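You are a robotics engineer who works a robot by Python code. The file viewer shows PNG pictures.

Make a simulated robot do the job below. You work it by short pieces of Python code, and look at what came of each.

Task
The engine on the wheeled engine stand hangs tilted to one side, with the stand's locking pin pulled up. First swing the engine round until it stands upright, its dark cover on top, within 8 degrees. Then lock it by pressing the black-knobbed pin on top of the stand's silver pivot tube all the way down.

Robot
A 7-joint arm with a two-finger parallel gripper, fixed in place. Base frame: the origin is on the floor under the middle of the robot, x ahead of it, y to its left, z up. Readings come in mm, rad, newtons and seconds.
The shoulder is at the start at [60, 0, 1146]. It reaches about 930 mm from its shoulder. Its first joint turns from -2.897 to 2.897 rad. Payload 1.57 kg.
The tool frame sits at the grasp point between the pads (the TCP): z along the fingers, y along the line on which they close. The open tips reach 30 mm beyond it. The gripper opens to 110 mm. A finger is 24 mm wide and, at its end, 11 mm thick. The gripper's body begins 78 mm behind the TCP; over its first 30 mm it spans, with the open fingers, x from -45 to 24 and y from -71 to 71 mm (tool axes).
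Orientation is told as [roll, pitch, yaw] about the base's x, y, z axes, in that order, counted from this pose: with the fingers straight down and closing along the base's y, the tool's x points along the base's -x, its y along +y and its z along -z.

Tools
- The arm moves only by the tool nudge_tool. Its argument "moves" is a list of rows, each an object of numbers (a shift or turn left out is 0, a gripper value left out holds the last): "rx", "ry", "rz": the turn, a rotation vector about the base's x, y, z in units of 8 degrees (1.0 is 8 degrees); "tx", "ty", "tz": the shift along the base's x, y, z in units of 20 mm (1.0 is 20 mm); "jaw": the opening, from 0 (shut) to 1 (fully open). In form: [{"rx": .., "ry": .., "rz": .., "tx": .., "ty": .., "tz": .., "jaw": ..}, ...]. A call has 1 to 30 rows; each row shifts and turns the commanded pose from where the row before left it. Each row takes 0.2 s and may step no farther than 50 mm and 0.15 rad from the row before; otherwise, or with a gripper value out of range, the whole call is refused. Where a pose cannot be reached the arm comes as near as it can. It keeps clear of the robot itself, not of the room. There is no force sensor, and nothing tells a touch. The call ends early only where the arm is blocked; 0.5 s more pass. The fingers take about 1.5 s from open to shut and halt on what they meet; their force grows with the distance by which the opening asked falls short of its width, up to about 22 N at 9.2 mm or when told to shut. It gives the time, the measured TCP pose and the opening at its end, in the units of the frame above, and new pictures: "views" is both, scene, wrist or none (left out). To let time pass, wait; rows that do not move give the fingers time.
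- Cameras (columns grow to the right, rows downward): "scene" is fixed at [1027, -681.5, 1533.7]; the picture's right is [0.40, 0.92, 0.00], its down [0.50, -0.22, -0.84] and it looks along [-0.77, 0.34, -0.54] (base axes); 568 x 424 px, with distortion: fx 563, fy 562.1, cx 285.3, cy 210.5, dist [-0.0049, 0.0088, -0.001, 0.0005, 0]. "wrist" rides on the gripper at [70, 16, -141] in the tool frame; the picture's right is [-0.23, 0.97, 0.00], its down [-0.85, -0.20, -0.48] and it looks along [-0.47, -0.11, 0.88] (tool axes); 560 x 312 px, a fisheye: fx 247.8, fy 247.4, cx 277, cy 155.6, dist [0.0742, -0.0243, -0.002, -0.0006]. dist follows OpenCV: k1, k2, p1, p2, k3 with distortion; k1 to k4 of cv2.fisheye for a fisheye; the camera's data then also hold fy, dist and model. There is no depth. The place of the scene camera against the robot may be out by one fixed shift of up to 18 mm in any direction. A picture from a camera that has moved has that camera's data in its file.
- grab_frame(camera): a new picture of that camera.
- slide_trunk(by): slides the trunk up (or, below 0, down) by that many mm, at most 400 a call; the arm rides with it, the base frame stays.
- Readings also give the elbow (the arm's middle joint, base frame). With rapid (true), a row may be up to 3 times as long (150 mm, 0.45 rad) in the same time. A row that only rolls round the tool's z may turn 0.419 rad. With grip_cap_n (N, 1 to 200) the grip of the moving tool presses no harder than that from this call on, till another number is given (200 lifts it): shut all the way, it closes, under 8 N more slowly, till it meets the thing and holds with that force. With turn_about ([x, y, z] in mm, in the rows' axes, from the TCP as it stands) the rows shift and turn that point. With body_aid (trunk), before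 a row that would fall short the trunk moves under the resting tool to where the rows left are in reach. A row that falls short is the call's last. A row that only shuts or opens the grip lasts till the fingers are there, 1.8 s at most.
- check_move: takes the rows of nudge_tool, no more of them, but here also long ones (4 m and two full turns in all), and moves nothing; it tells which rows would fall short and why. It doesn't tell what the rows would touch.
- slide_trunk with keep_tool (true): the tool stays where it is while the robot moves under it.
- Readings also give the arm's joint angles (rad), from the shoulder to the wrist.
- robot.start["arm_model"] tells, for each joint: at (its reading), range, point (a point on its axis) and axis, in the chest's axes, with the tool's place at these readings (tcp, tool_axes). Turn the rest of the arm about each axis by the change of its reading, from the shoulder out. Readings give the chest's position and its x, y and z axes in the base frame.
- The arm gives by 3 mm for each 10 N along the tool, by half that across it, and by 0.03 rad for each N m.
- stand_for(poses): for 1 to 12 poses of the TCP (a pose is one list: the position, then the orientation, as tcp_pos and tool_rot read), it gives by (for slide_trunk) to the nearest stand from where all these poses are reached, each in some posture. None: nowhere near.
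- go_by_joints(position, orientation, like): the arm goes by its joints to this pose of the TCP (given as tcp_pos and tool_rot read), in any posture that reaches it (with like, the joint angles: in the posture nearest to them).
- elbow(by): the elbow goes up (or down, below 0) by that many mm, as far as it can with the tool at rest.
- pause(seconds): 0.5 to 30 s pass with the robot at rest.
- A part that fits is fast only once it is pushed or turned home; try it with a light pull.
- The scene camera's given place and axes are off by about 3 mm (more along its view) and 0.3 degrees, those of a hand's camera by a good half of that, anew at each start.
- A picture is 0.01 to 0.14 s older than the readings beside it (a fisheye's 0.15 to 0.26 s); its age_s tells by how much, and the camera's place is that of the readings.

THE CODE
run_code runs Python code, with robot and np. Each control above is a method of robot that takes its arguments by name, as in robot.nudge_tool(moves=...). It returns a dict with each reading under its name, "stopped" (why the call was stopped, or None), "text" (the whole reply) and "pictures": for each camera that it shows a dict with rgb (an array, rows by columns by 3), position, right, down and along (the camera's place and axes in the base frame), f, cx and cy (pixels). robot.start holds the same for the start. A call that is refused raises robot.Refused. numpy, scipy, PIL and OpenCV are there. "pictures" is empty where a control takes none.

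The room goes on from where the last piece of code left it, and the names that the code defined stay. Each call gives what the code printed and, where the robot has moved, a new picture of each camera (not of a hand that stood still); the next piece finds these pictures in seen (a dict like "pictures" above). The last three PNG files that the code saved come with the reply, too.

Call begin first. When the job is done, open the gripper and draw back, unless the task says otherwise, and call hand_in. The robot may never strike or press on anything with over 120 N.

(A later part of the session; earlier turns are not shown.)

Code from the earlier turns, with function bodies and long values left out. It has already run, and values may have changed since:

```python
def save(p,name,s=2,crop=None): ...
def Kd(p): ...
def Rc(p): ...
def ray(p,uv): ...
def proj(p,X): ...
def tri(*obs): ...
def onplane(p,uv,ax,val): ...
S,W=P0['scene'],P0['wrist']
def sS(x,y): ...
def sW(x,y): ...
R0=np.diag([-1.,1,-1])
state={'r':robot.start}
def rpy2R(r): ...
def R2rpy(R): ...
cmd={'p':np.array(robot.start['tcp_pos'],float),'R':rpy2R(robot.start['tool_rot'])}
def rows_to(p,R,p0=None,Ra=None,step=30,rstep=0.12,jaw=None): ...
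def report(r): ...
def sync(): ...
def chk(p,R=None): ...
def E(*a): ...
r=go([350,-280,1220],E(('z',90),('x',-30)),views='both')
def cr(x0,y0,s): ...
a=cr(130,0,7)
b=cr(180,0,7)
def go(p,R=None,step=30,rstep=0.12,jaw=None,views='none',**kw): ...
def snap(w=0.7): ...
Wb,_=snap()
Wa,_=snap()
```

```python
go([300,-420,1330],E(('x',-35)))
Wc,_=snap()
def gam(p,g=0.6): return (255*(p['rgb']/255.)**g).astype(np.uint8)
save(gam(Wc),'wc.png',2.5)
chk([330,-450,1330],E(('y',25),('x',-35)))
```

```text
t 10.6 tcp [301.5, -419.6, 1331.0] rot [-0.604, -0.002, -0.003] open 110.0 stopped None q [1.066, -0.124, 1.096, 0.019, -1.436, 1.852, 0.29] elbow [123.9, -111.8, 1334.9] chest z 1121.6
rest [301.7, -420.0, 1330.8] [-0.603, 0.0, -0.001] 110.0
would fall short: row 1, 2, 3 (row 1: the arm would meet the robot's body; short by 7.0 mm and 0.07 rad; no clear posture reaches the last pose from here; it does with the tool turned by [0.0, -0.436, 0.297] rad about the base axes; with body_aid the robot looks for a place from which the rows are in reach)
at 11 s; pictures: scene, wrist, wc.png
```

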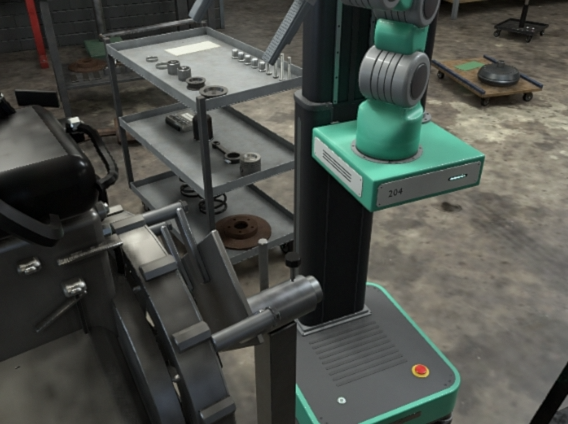

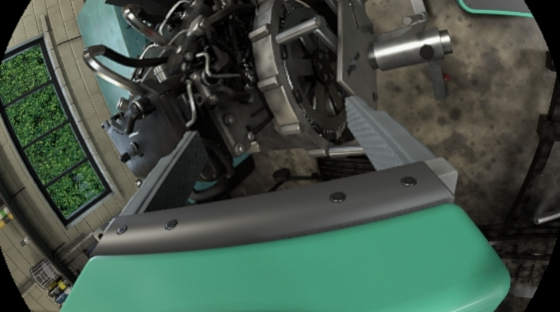

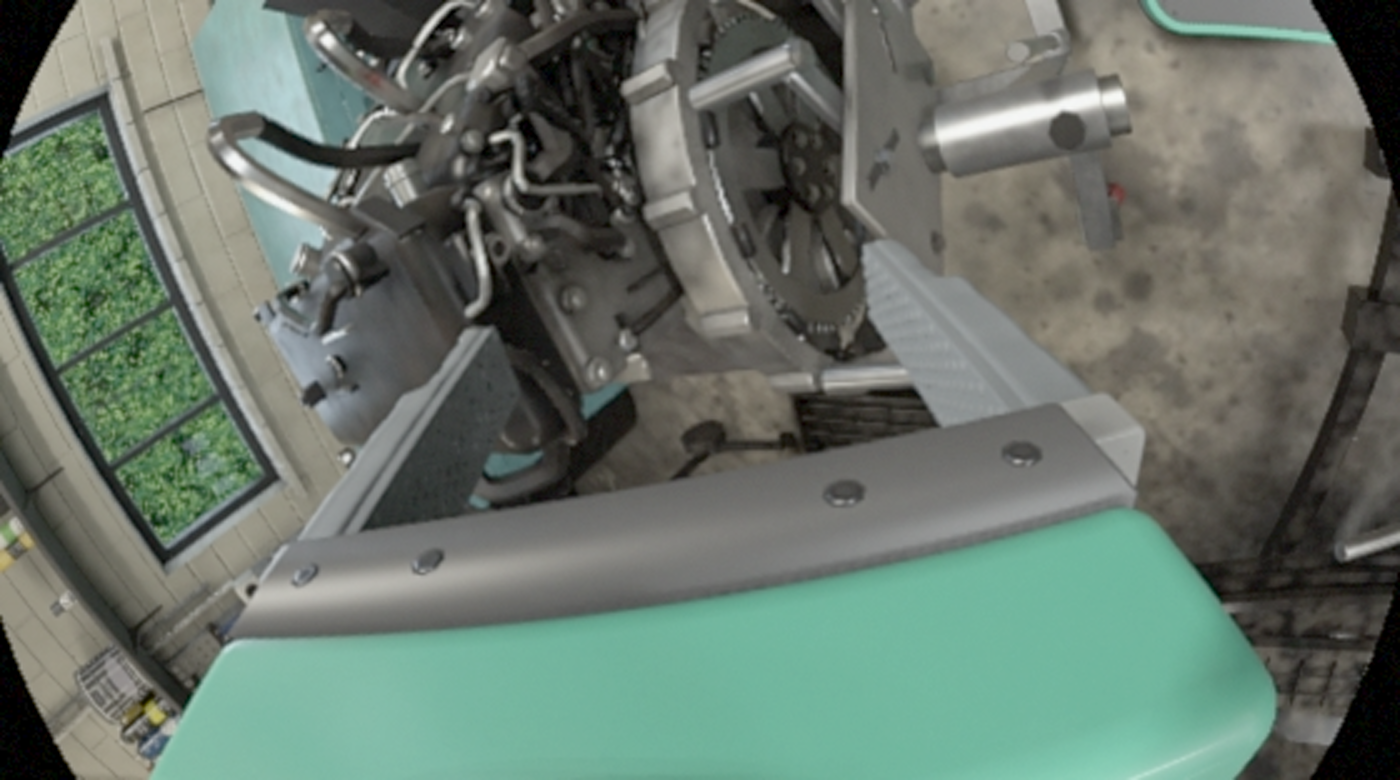

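```python
save(gam(Wa),'wa.png',6,(130,0,330,215));save(gam(Wb),'wb.png',6,(130,0,350,150));save(gam(Wc),'wc.png',6,(250,0,470,180))
```

```text
at 11 s; pictures: wa.png, wb.png, wc.png
```

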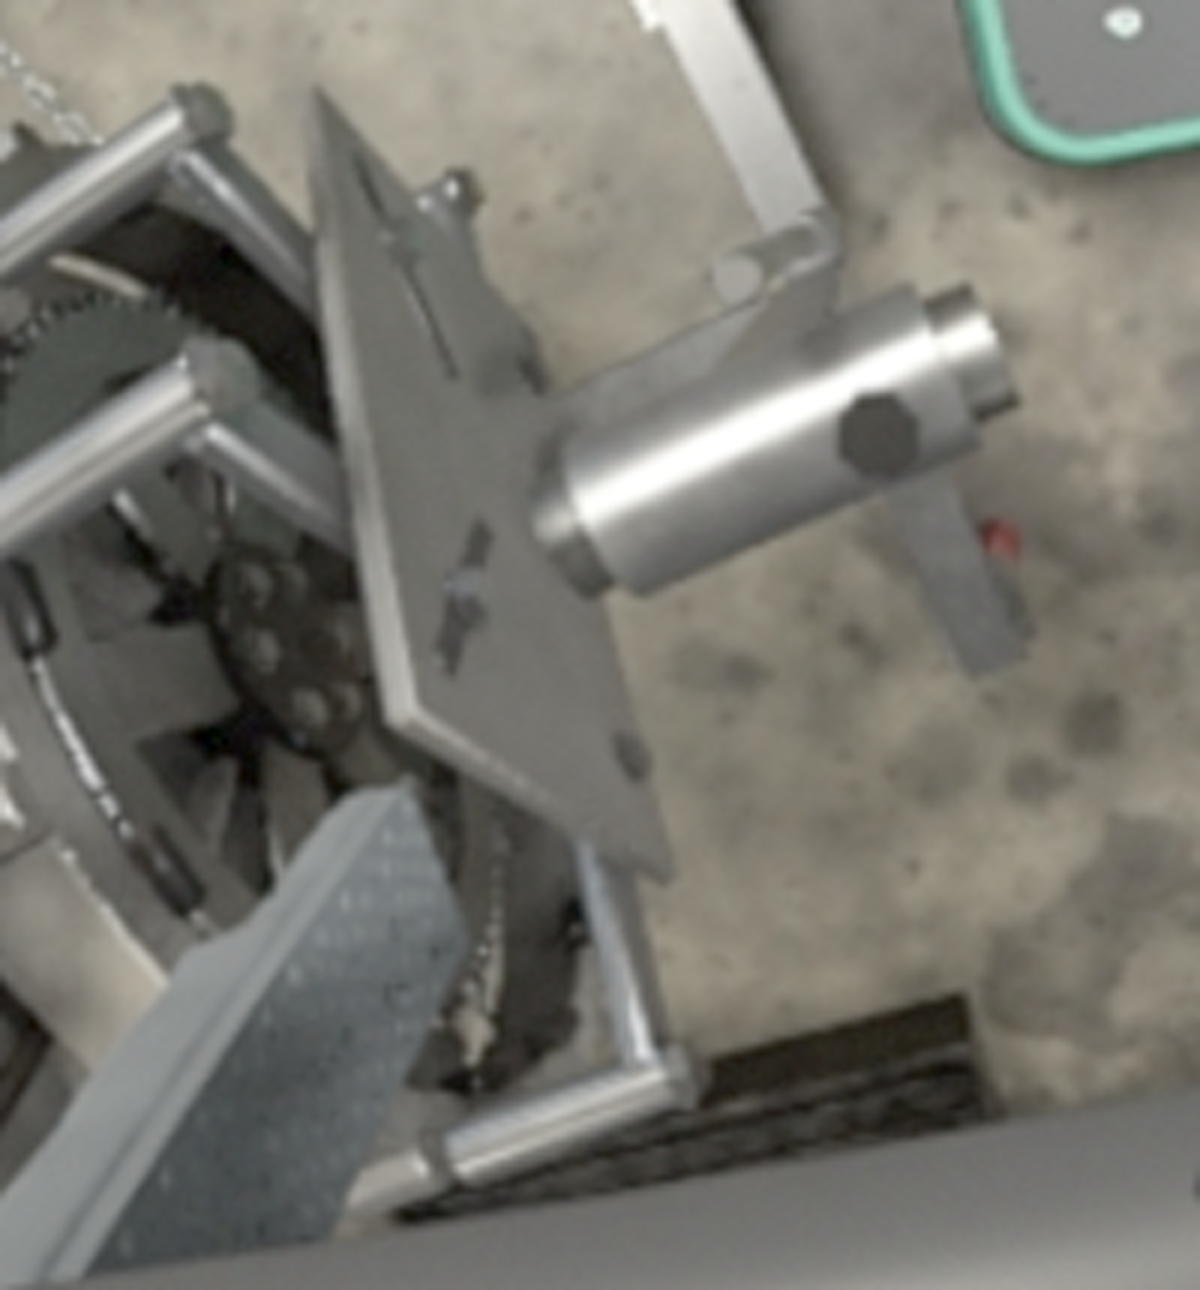

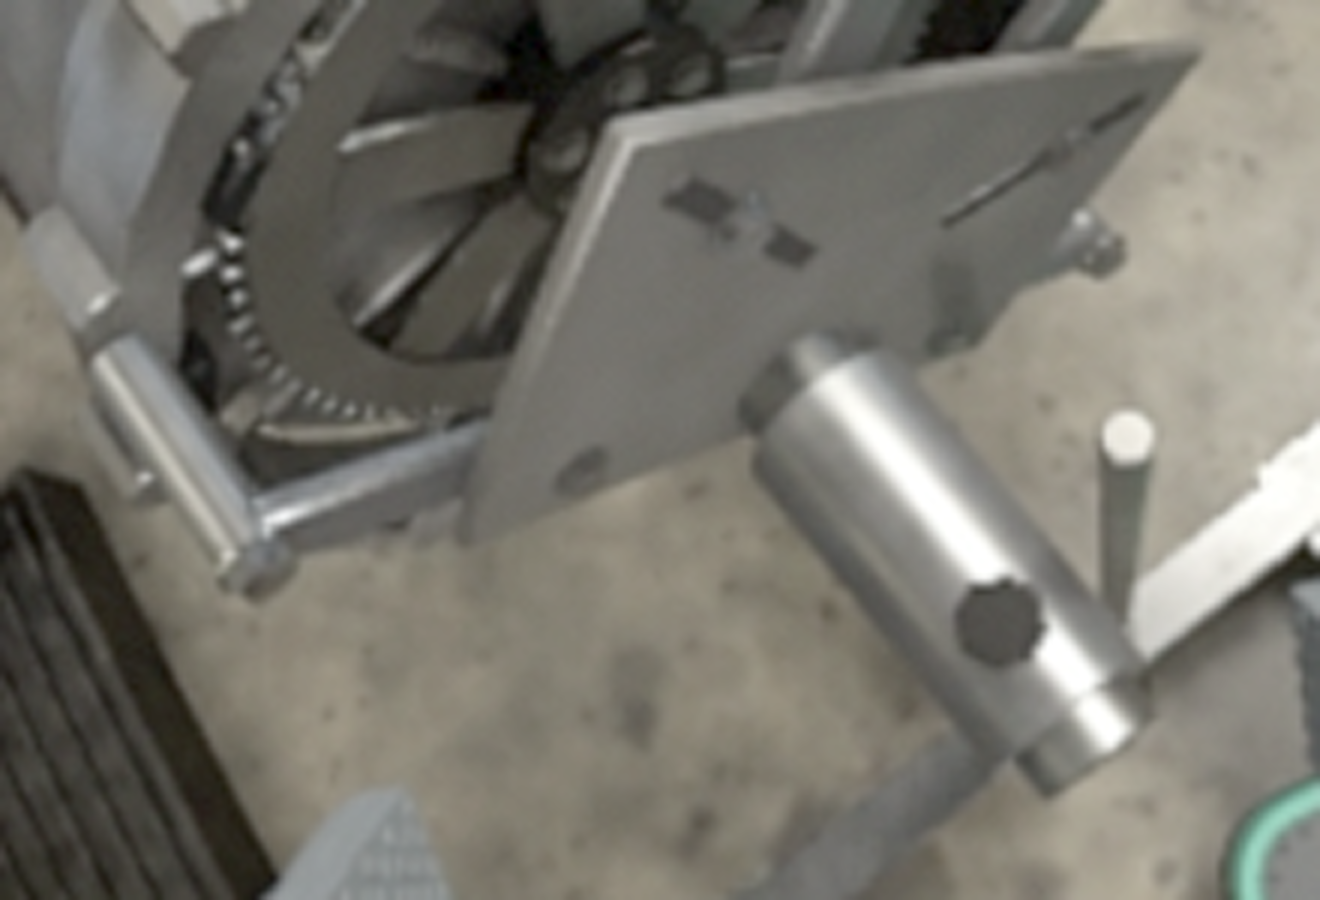

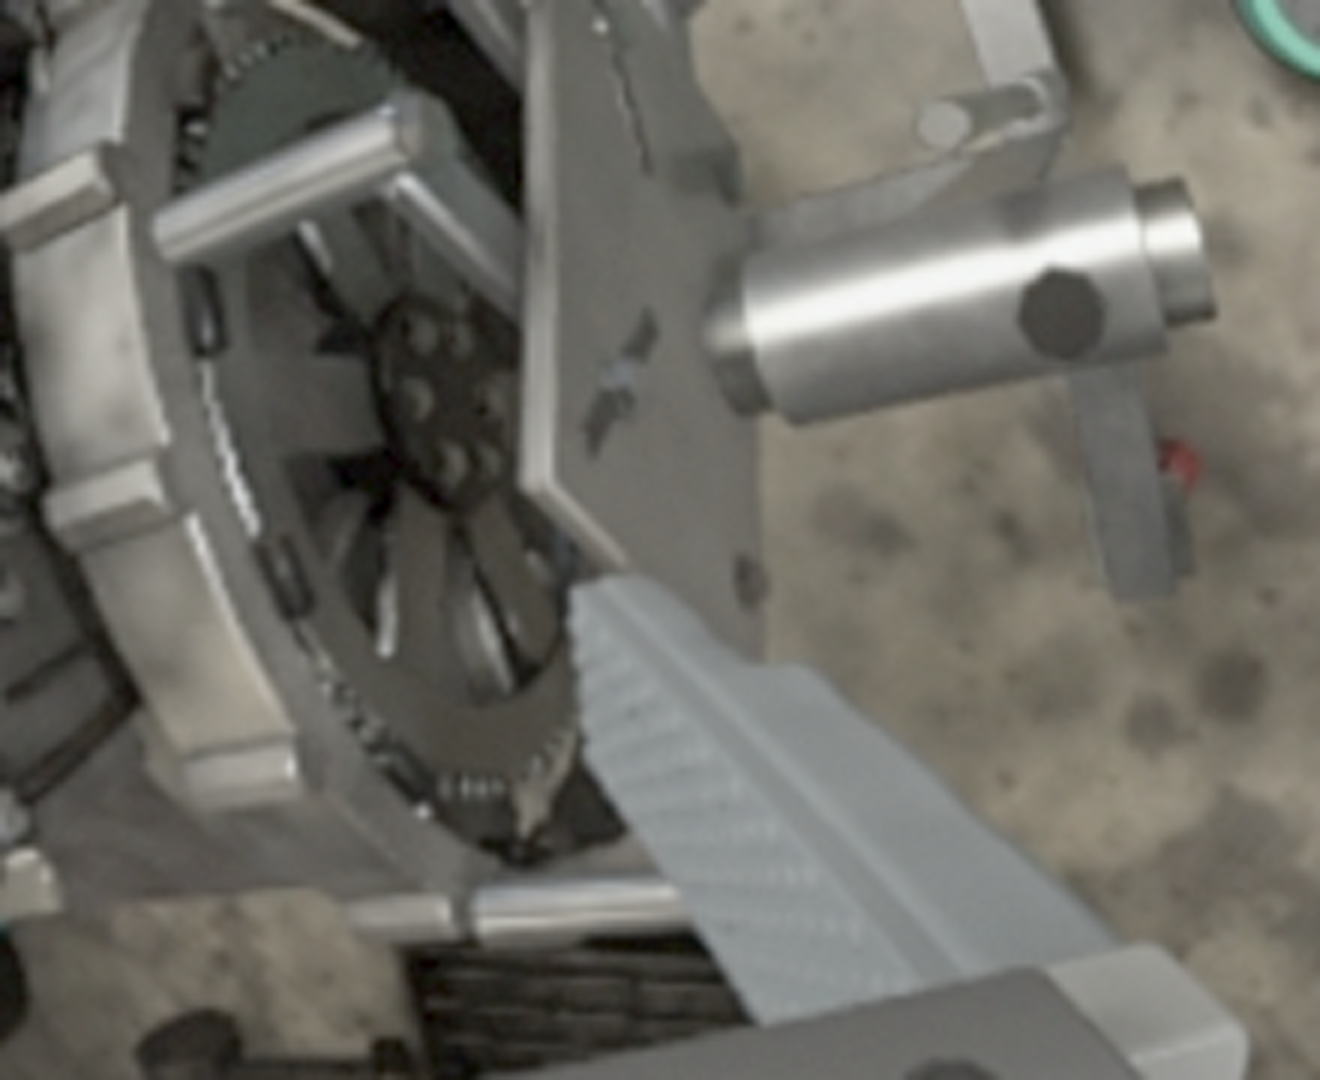

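```python
a=cr(130,0,6); b=cr(130,0,6); c=cr(250,0,6)
def T(n,*obs):
    X,e=tri(*obs); print(n,X,e); return X
T('knob',(Wa,a(880,436)),(Wb,b(998,624)),(Wc,c(1062,315)),(W,sW(1102,572)))
T('knob+S',(Wa,a(880,436)),(Wb,b(998,624)),(Wc,c(1062,315)),(W,sW(1102,572)),(S,sS(965,445)))
T('rod',(Wa,a(736,279)),(Wb,b(1128,436)),(Wc,c(943,124)),(W,sW(980,418)))
T('rod+S',(Wa,a(736,279)),(Wb,b(1128,436)),(Wc,c(943,124)),(W,sW(980,418)),(S,sS(815,355)))
T('C1',(Wa,a(413,714)),(Wb,b(634,145)),(Wc,c(550,484)),(W,sW(700,908)))
T('C1+S',(Wa,a(413,714)),(Wb,b(634,145)),(Wc,c(550,484)),(W,sW(700,908)),(S,sS(580,303)))
T('C2',(Wa,a(320,85)),(Wb,b(1202,50)),(W,sW(487,148)))
T('C3',(Wa,a(672,880)),(Wb,b(472,545)))
T('bolt a',(Wa,a(232,378)),(Wc,c(428,128)),(W,sW(525,575)),(S,sS(430,180)))
T('bolt b',(Wa,a(212,115)),(W,sW(425,215)),(S,sS(345,280)))
T('bolt c',(Wa,a(465,190)),(W,sW(575,205)),(Wb,b(1103,252)))
T('bolt d',(Wa,a(688,1075)),(Wb,b(262,575)))
T('bolt d+S',(Wa,a(688,1075)),(Wb,b(262,575)),(S,sS(880,725)))
T('slot1 bolt',(Wa,a(466,595)),(Wb,b(750,220)),(Wc,c(622,385)),(W,sW(708,745)))
T('slot2 bolt',(Wa,a(402,245)),(Wb,b(1065,152)),(W,sW(572,320)))
T('bolt3',(Wa,a(632,755)),(Wb,b(583,472)),(Wc,c(750,580)),(W,sW(812,855)))
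T('bolt4',(Wa,a(530,372)),(Wb,b(955,335)),(W,sW(668,422)))
```

```text
knob [ 318.3 -354.   912.8] [2.5, 4.6, 2.1, 2.1]
knob+S [ 316.  -354.2  923.3] [1.8, 6.5, 1.9, 1.9, 2.8]
rod [ 254.7 -386.8  918.9] [2.0, 4.5, 2.1, 2.4]
rod+S [ 253.6 -386.2  929.6] [1.2, 6.4, 1.9, 2.4, 2.8]
C1 [ 341.2 -495.  1032.1] [2.4, 2.5, 1.7, 1.2]
C1+S [ 339.1 -493.6 1037.6] [1.5, 4.5, 2.0, 0.1, 3.9]
C2 [ 140.1 -533.5  828.4] [3.5, 4.5, 2.1]
C3 [ 476.8 -480.6  879.2] [0.6, 0.6]
bolt a [ 234.  -514.8 1028.6] [0.5, 1.4, 1.8, 1.8]
bolt b [ 149.5 -533.9  939.3] [1.4, 1.2, 1.3]
bolt c [ 186.5 -534.6  657.6] [2.8, 3.3, 5.3]
bolt d [ 515.1 -475.   969.5] [1.6, 1.6]
bolt d+S [ 501.3 -465.7  994.2] [2.8, 3.3, 0.8]
slot1 bolt [ 326.  -491.8  964.7] [2.5, 3.2, 1.5, 1.4]
slot2 bolt [ 210.  -520.1  828.9] [2.6, 3.5, 1.7]
bolt3 [ 419.7 -476.1  890.8] [3.8, 5.4, 2.7, 1.5]
bolt4 [ 278.5 -505.7  743.4] [3.0, 2.1, 1.4]
at 11 s; pictures: none, as the robot has not moved
```

```python
T('hub bolt',(Wa,a(262,648)),(Wc,c(418,395)),(Wb,b(628,88)))
T('hub bolt',(Wa,a(312,708)),(Wc,c(452,460)),(Wb,b(570,155)))
T('hub bolt',(Wa,a(255,580)),(Wc,c(423,333)),(Wb,b(692,72)))
for p,R in [([100,-520,1350],E(('x',-30))),([60,-520,1350],E(('x',-30),('y',-10))),([0,-560,1350],E(('x',-35))),([150,-560,1400],E(('x',-35)))]:
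    chk(p,R)
save(gam(W),'w.png',4,(0,0,300,312))
```

```text
hub bolt [ 346.4 -628.7  846.2] [1.3, 2.4, 3.5]
hub bolt [ 381.3 -625.7  829.5] [1.2, 2.5, 3.7]
hub bolt [ 320.8 -627.4  833.1] [2.4, 2.3, 4.3]
every row is in reach
every row is in reach
every row is in reach
every row is in reach
at 11 s; pictures: scene, wrist, w.png
```

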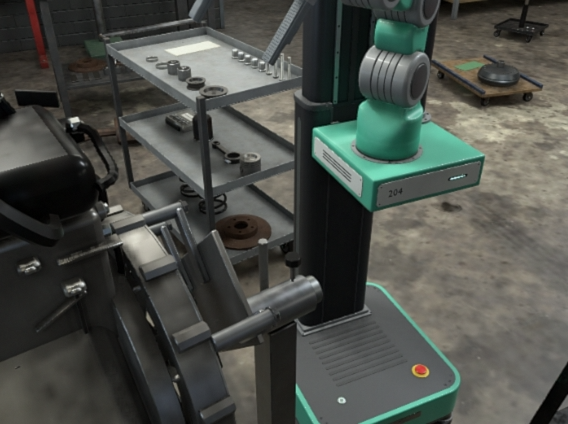

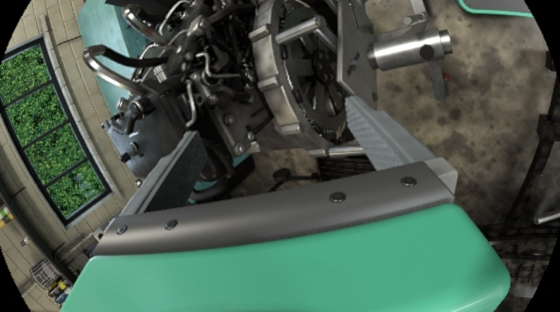

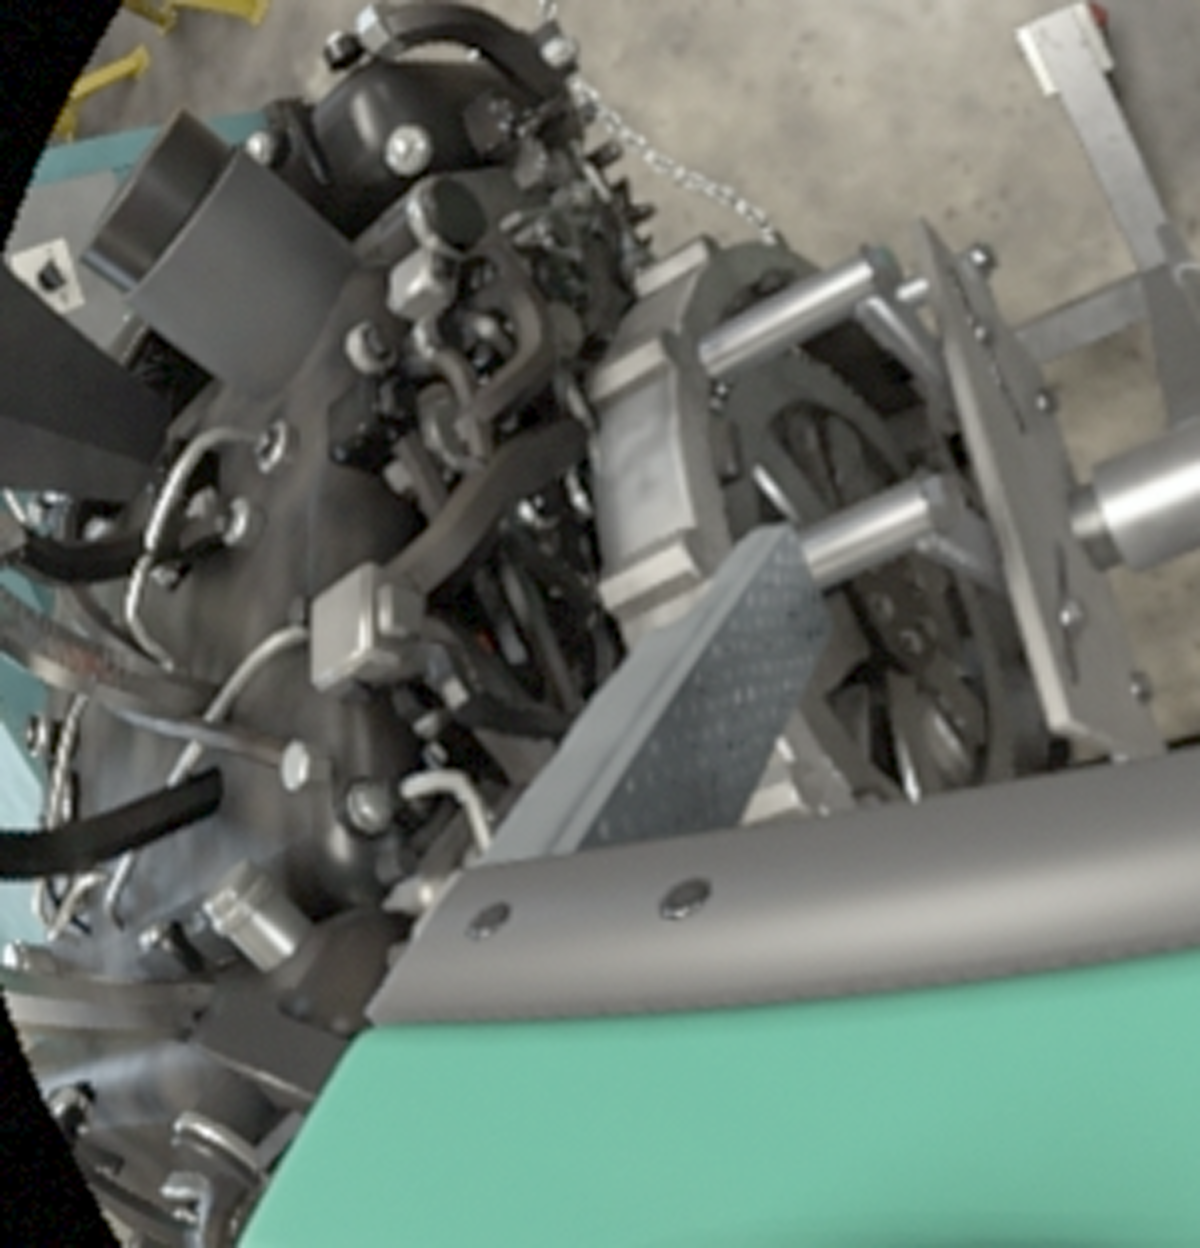

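```python
go([60,-520,1350],E(('x',-35)))
Wd,_=snap()
save(gam(Wd),'wd.png',2.5)
for p,R in [([-80,-540,1300],E(('x',-40))),([-80,-540,1300],E(('z',30),('x',-50))),([0,-560,1350],E(('z',90),('x',-60))),([-50,-560,1250],E(('z',90),('x',-60)))]:
    chk(p,R)
```

```text
t 13.6 tcp [58.3, -520.7, 1348.3] rot [-0.607, 0.001, 0.002] open 110.0 stopped None q [1.775, -0.009, 0.876, 0.124, -1.442, 1.452, -0.3] elbow [30.6, -139.5, 1348.0] chest z 1121.6
rest [58.5, -520.7, 1348.6] [-0.608, 0.002, 0.001] 110.0
every row is in reach
every row is in reach
every row is in reach
would fall short: row 11 (row 11: joint 3, 7 at its end (1 is at the shoulder); short by 9.0 mm and 0.105 rad; the last pose is in reach with the trunk moved by -50.0 mm; with body_aid the robot looks for a place from which the rows are in reach)
at 14 s; pictures: scene, wrist, wd.png
```

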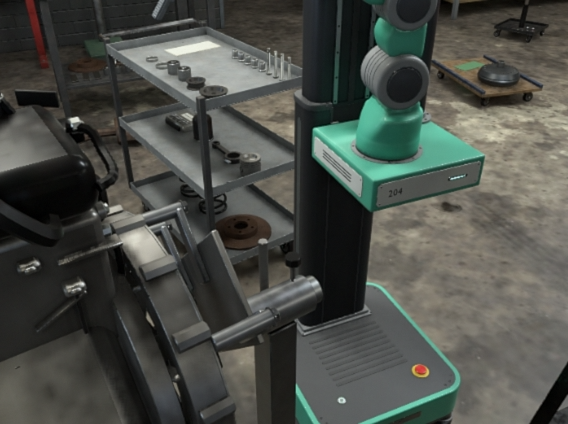

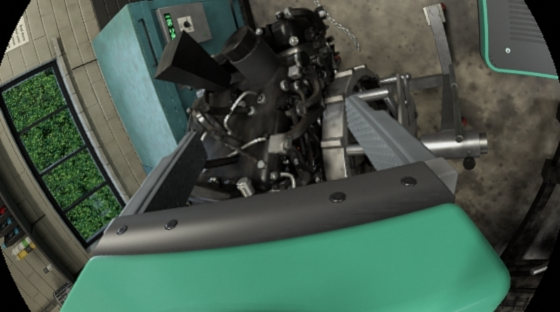

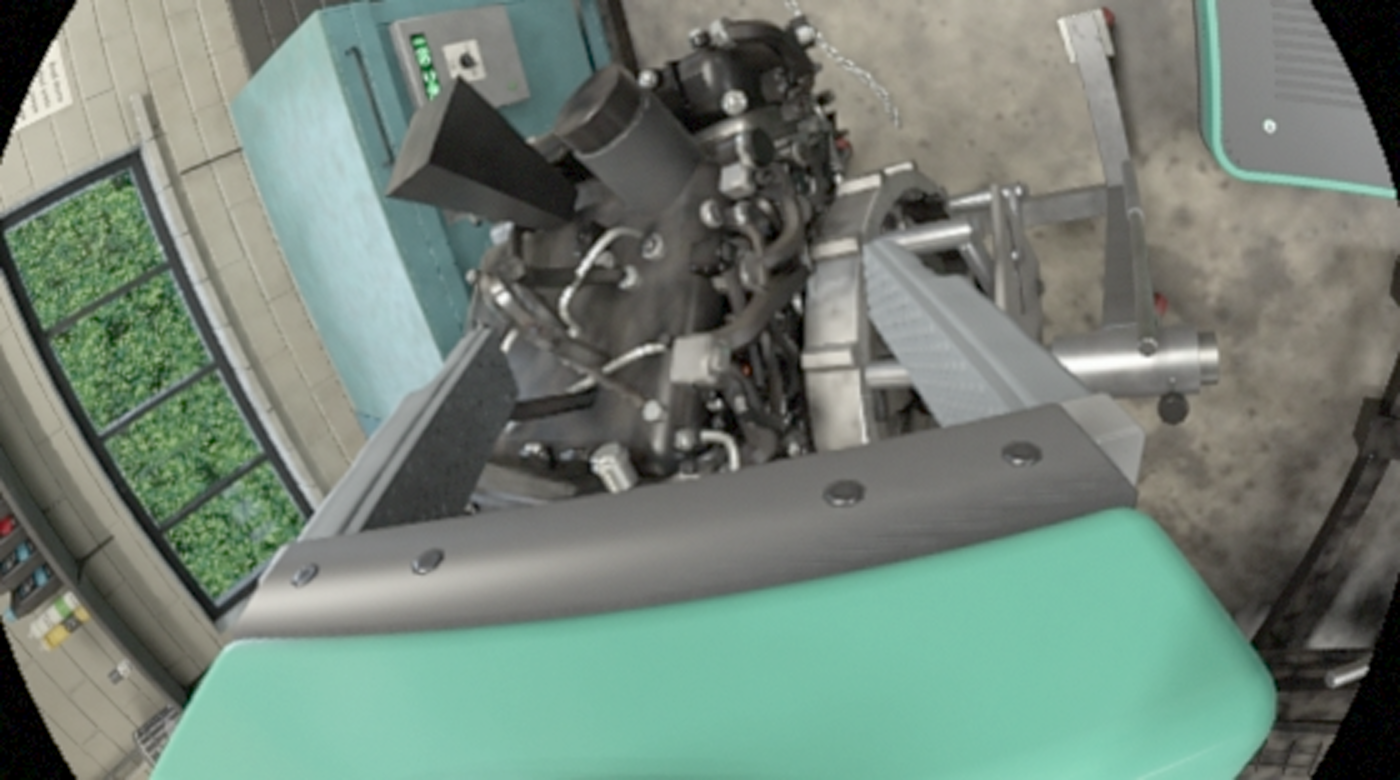

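```python
for p,R in [([150,-560,1380],E(('z',90),('x',-60),('z',11))),([100,-560,1400],E(('z',90),('x',-65),('z',20))),([50,-560,1400],E(('z',90),('x',-65),('z',25))),([0,-560,1350],E(('z',90),('x',-60),('z',25)))]:
    chk(p,R)
```

```text
every row is in reach
every row is in reach
every row is in reach
every row is in reach
at 14 s; pictures: scene, wrist
```

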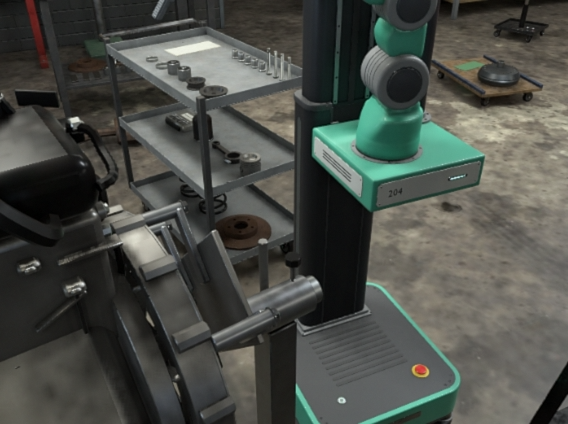

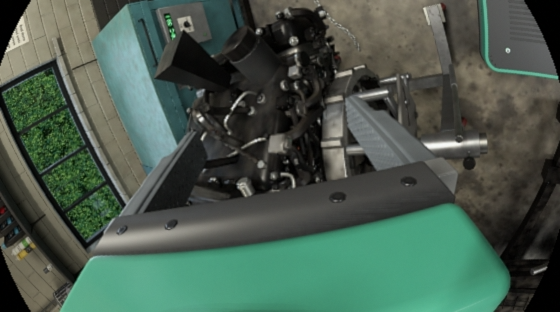

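```python
go([100,-560,1400],E(('z',90),('x',-65),('z',20)))
We,_=snap()
save(gam(We),'we.png',2.5)
```

```text
t 19.2 tcp [101.6, -560.3, 1398.6] rot [0.003, 1.135, 1.921] open 110.0 stopped None q [1.885, 0.628, -0.08, 0.058, -1.464, 0.977, -2.018] elbow [-4.4, -191.5, 1233.7] chest z 991.7
rest [101.6, -560.7, 1398.3] [-0.006, 1.134, 1.911] 110.0
at 20 s; pictures: scene, wrist, we.png
```

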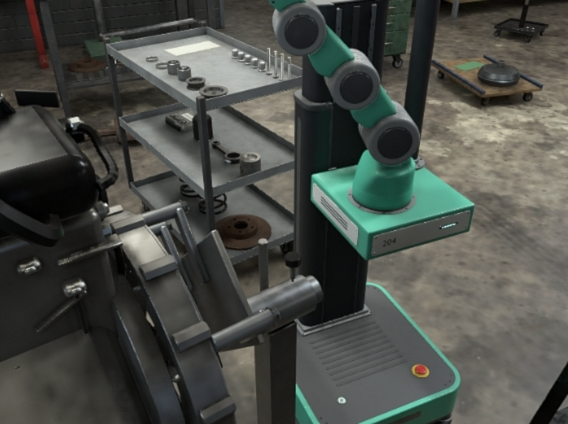

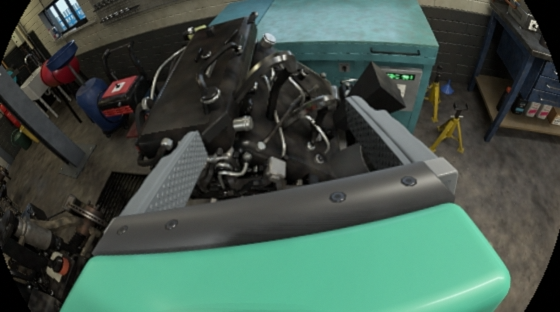

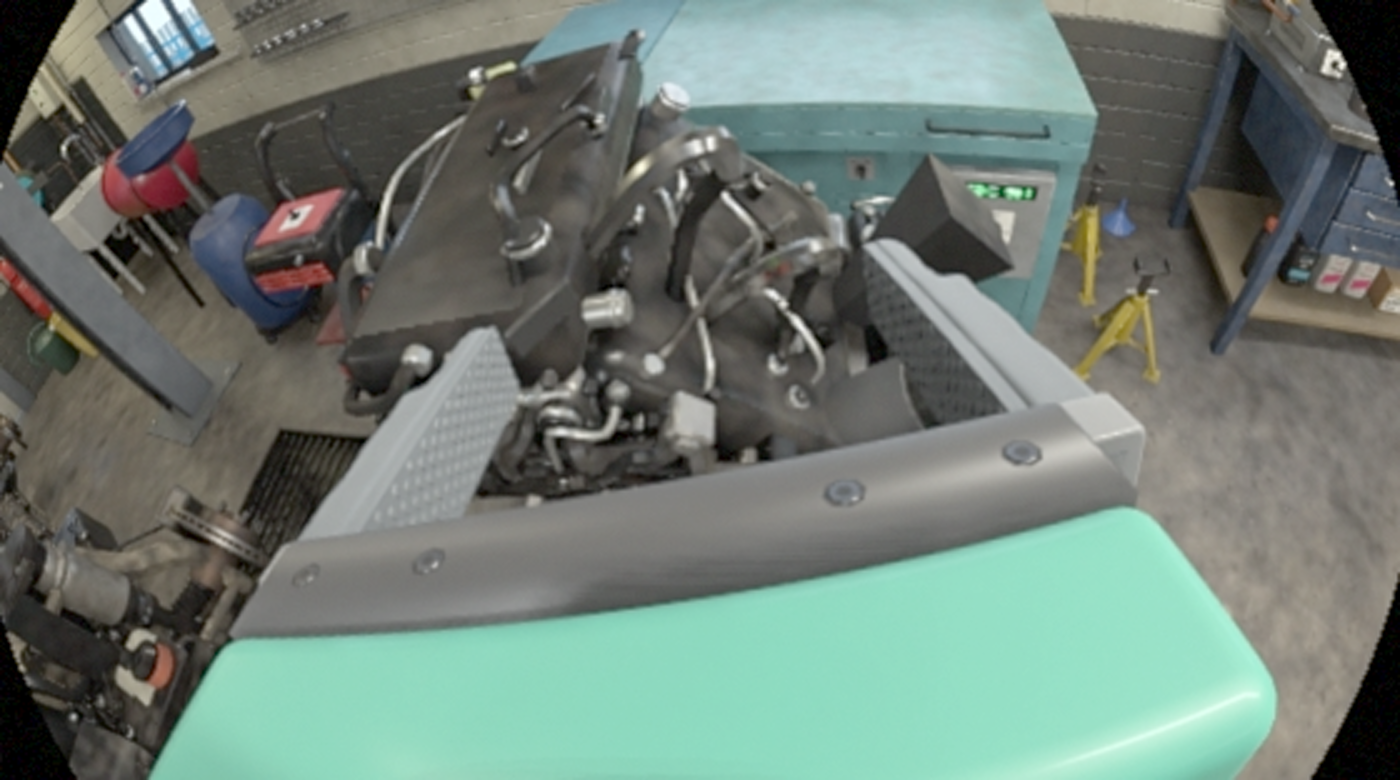

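```python
go([130,-520,1380],E(('x',-25),('z',10)))
r=robot.slide_trunk(by=1140-state['r']['chest position'][2],keep_tool=True); report(r)
Rg=E(('z',-79))
chk([220,-470,1300],R0)
```

```text
!! t: 22.6
tcp_pos: [118.6, -534.4, 1387.3]
tool_rot: [-0.585, 0.468, 0.65]
opening: 110.0
joint angles: [1.471, 0.586, -0.25, 0.342, -0.19, 1.737, -2.089]
elbow: [77.0, -173.5, 1253.9]
out of reach, approached as far as the arm can: row 11 (row 11: the arm is stretched; short by 2.0 mm and 0.087 rad)
joints allow a turn about the tool's z of: [5.061, -0.873]
trunk travel left (down, up): [-398.0, 192.0]
chest position: [0.7, 1.0, 991.9]
chest axes: [[1.0, 0.0, 0.0001], [0.0, 1.0, -0.0003], [-0.0001, 0.0003, 1.0]]
t 26.2 tcp [120.4, -534.8, 1386.0] rot [-0.583, 0.467, 0.651] open 110.0 stopped None q [1.639, 0.538, -0.194, 0.508, -1.48, 1.491, -0.922] elbow [48.3, -167.2, 1338.7] chest z 1073.1
would fall short: row 8 (row 8: joint 6 at its end (1 is at the shoulder); short by 16.0 mm and 0.14 rad; the last pose is in reach with the trunk moved by 100.0 mm; with body_aid the robot looks for a place from which the rows are in reach)
at 26 s; pictures: scene, wrist
```

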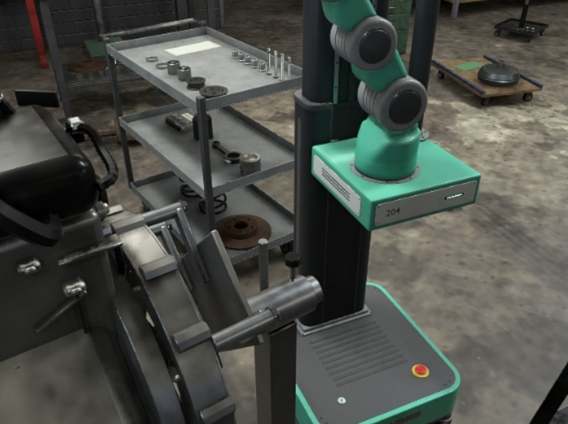

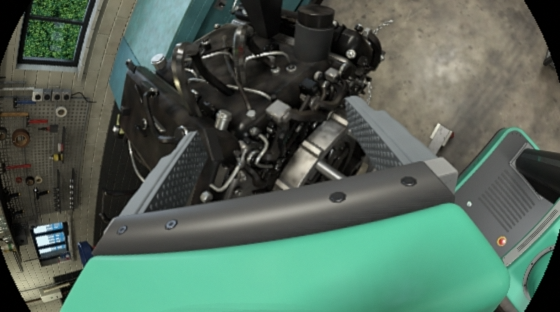

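```python
Wf=seen['wrist']
r=robot.slide_trunk(by=70); report(r); sync()
chk([220,-470,1260],R0)
```

```text
t 27.7 tcp [120.8, -534.8, 1456.3] rot [-0.584, 0.468, 0.651] open 110.0 stopped None q [1.639, 0.538, -0.195, 0.51, -1.475, 1.491, -0.929] elbow [49.2, -166.7, 1411.4] chest z 1141.6
every row is in reach
at 28 s; pictures: scene, wrist
```

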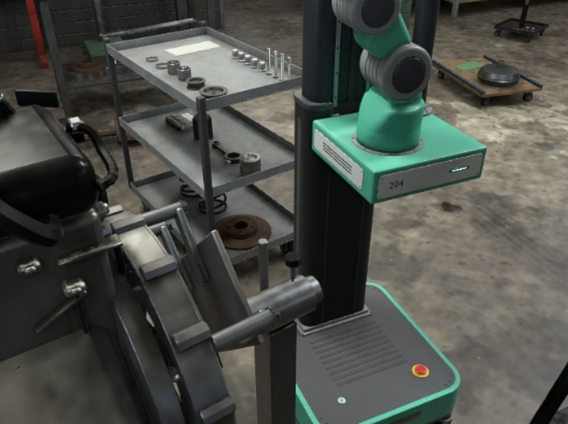

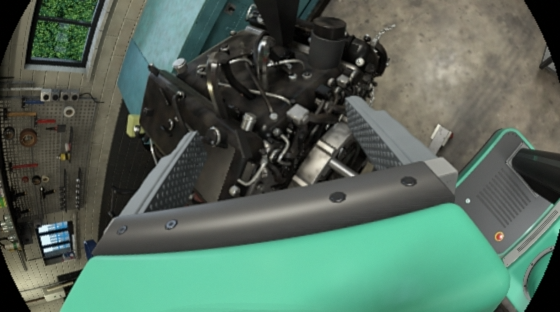

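```python
go([220,-470,1260],R0)
go([220,-480,1160],Rg)
Wg,_=snap()
go([400,-450,1160],Rg)
Wh,Sh=snap()
save(gam(Wg,.8),'wg.png',2.5);save(gam(Wh,.8),'wh.png',2.5)
```

```text
t 30.0 tcp [217.3, -473.6, 1257.5] rot [0.004, -0.003, 0.003] open 110.0 stopped None q [1.244, 0.367, -0.098, 1.204, 0.045, 1.67, -1.293] elbow [104.4, -126.3, 1429.2] chest z 1141.6
t 33.1 tcp [219.4, -479.4, 1159.2] rot [-0.002, 0.002, -1.378] open 110.0 stopped None q [1.248, 0.298, 0.052, 1.377, 0.002, 1.415, 0.127] elbow [101.7, -128.7, 1424.5] chest z 1141.5
rest [219.5, -479.5, 1159.1] [0.001, 0.003, -1.377] 110.0
t 35.7 tcp [401.7, -449.1, 1160.6] rot [-0.001, 0.004, -1.377] open 110.0 stopped None q [0.922, 0.541, 0.007, 1.086, 0.009, 1.511, 0.447] elbow [178.3, -152.8, 1385.6] chest z 1141.5
rest [401.6, -449.2, 1160.4] [0.0, 0.003, -1.375] 110.0
at 36 s; pictures: scene, wrist, wg.png, wh.png
```

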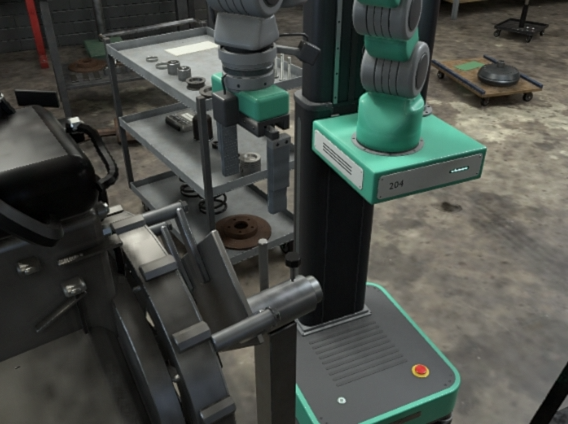

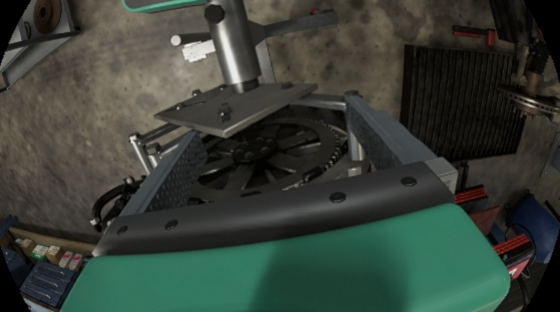

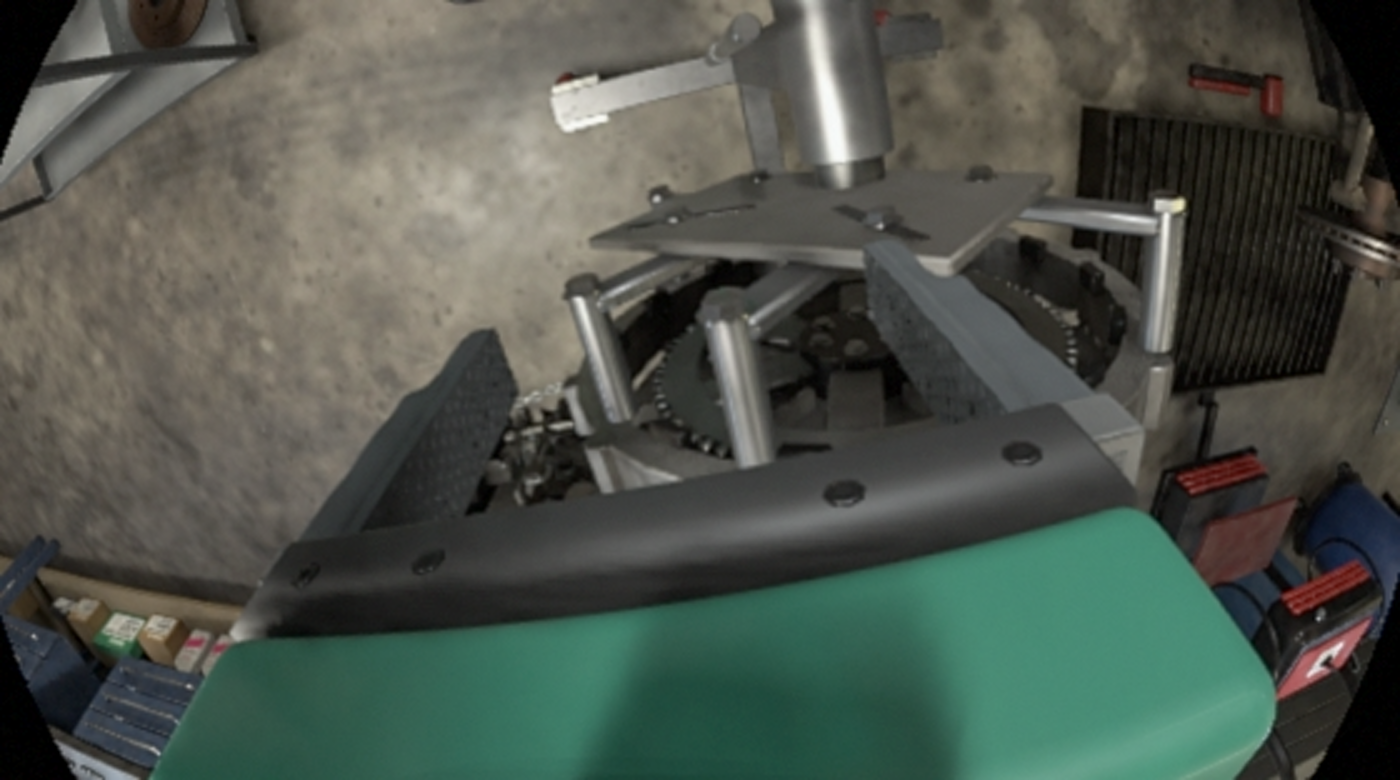

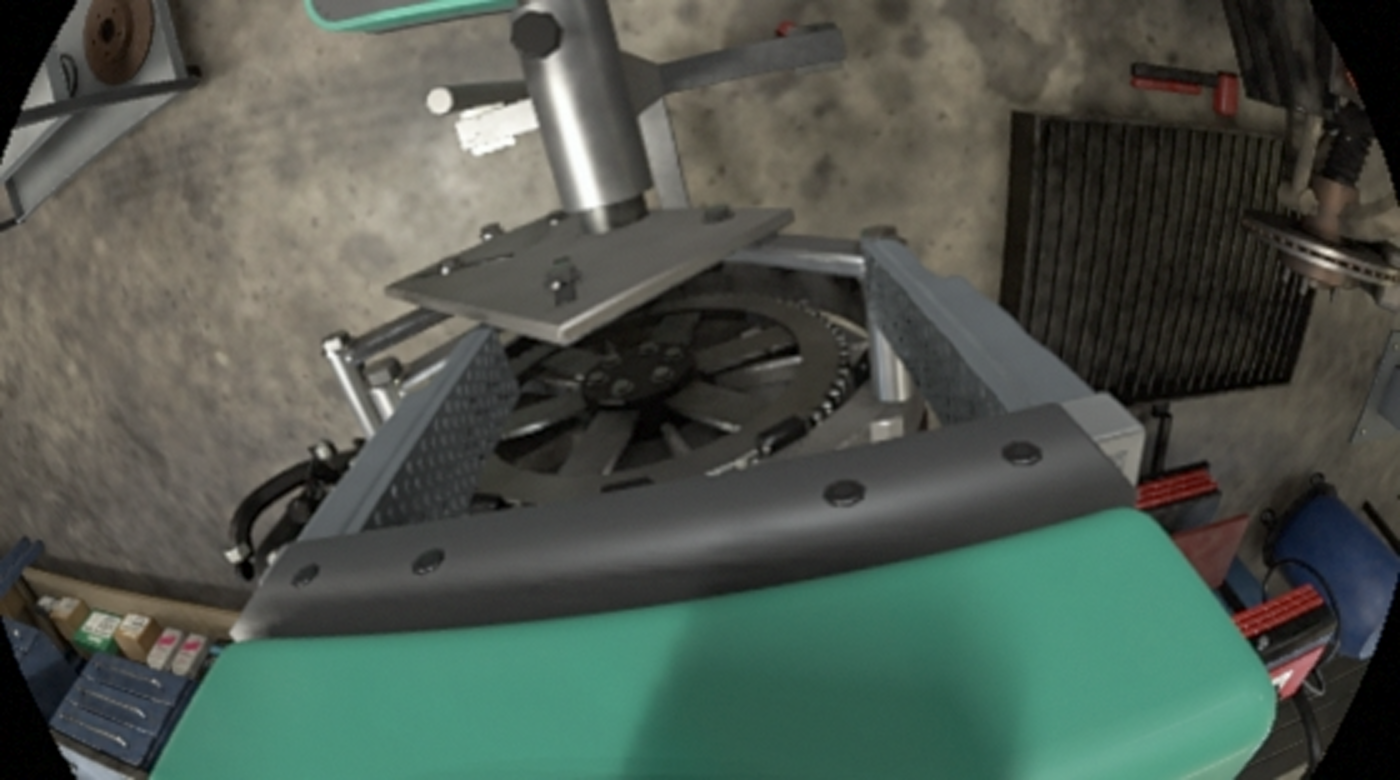

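```python
save(gam(Wg,.7),'wg.png',5.5,(215,0,485,200));save(gam(Wh,.7),'wh.png',6,(120,0,370,180))
```

```text
at 36 s; pictures: wg.png, wh.png
```

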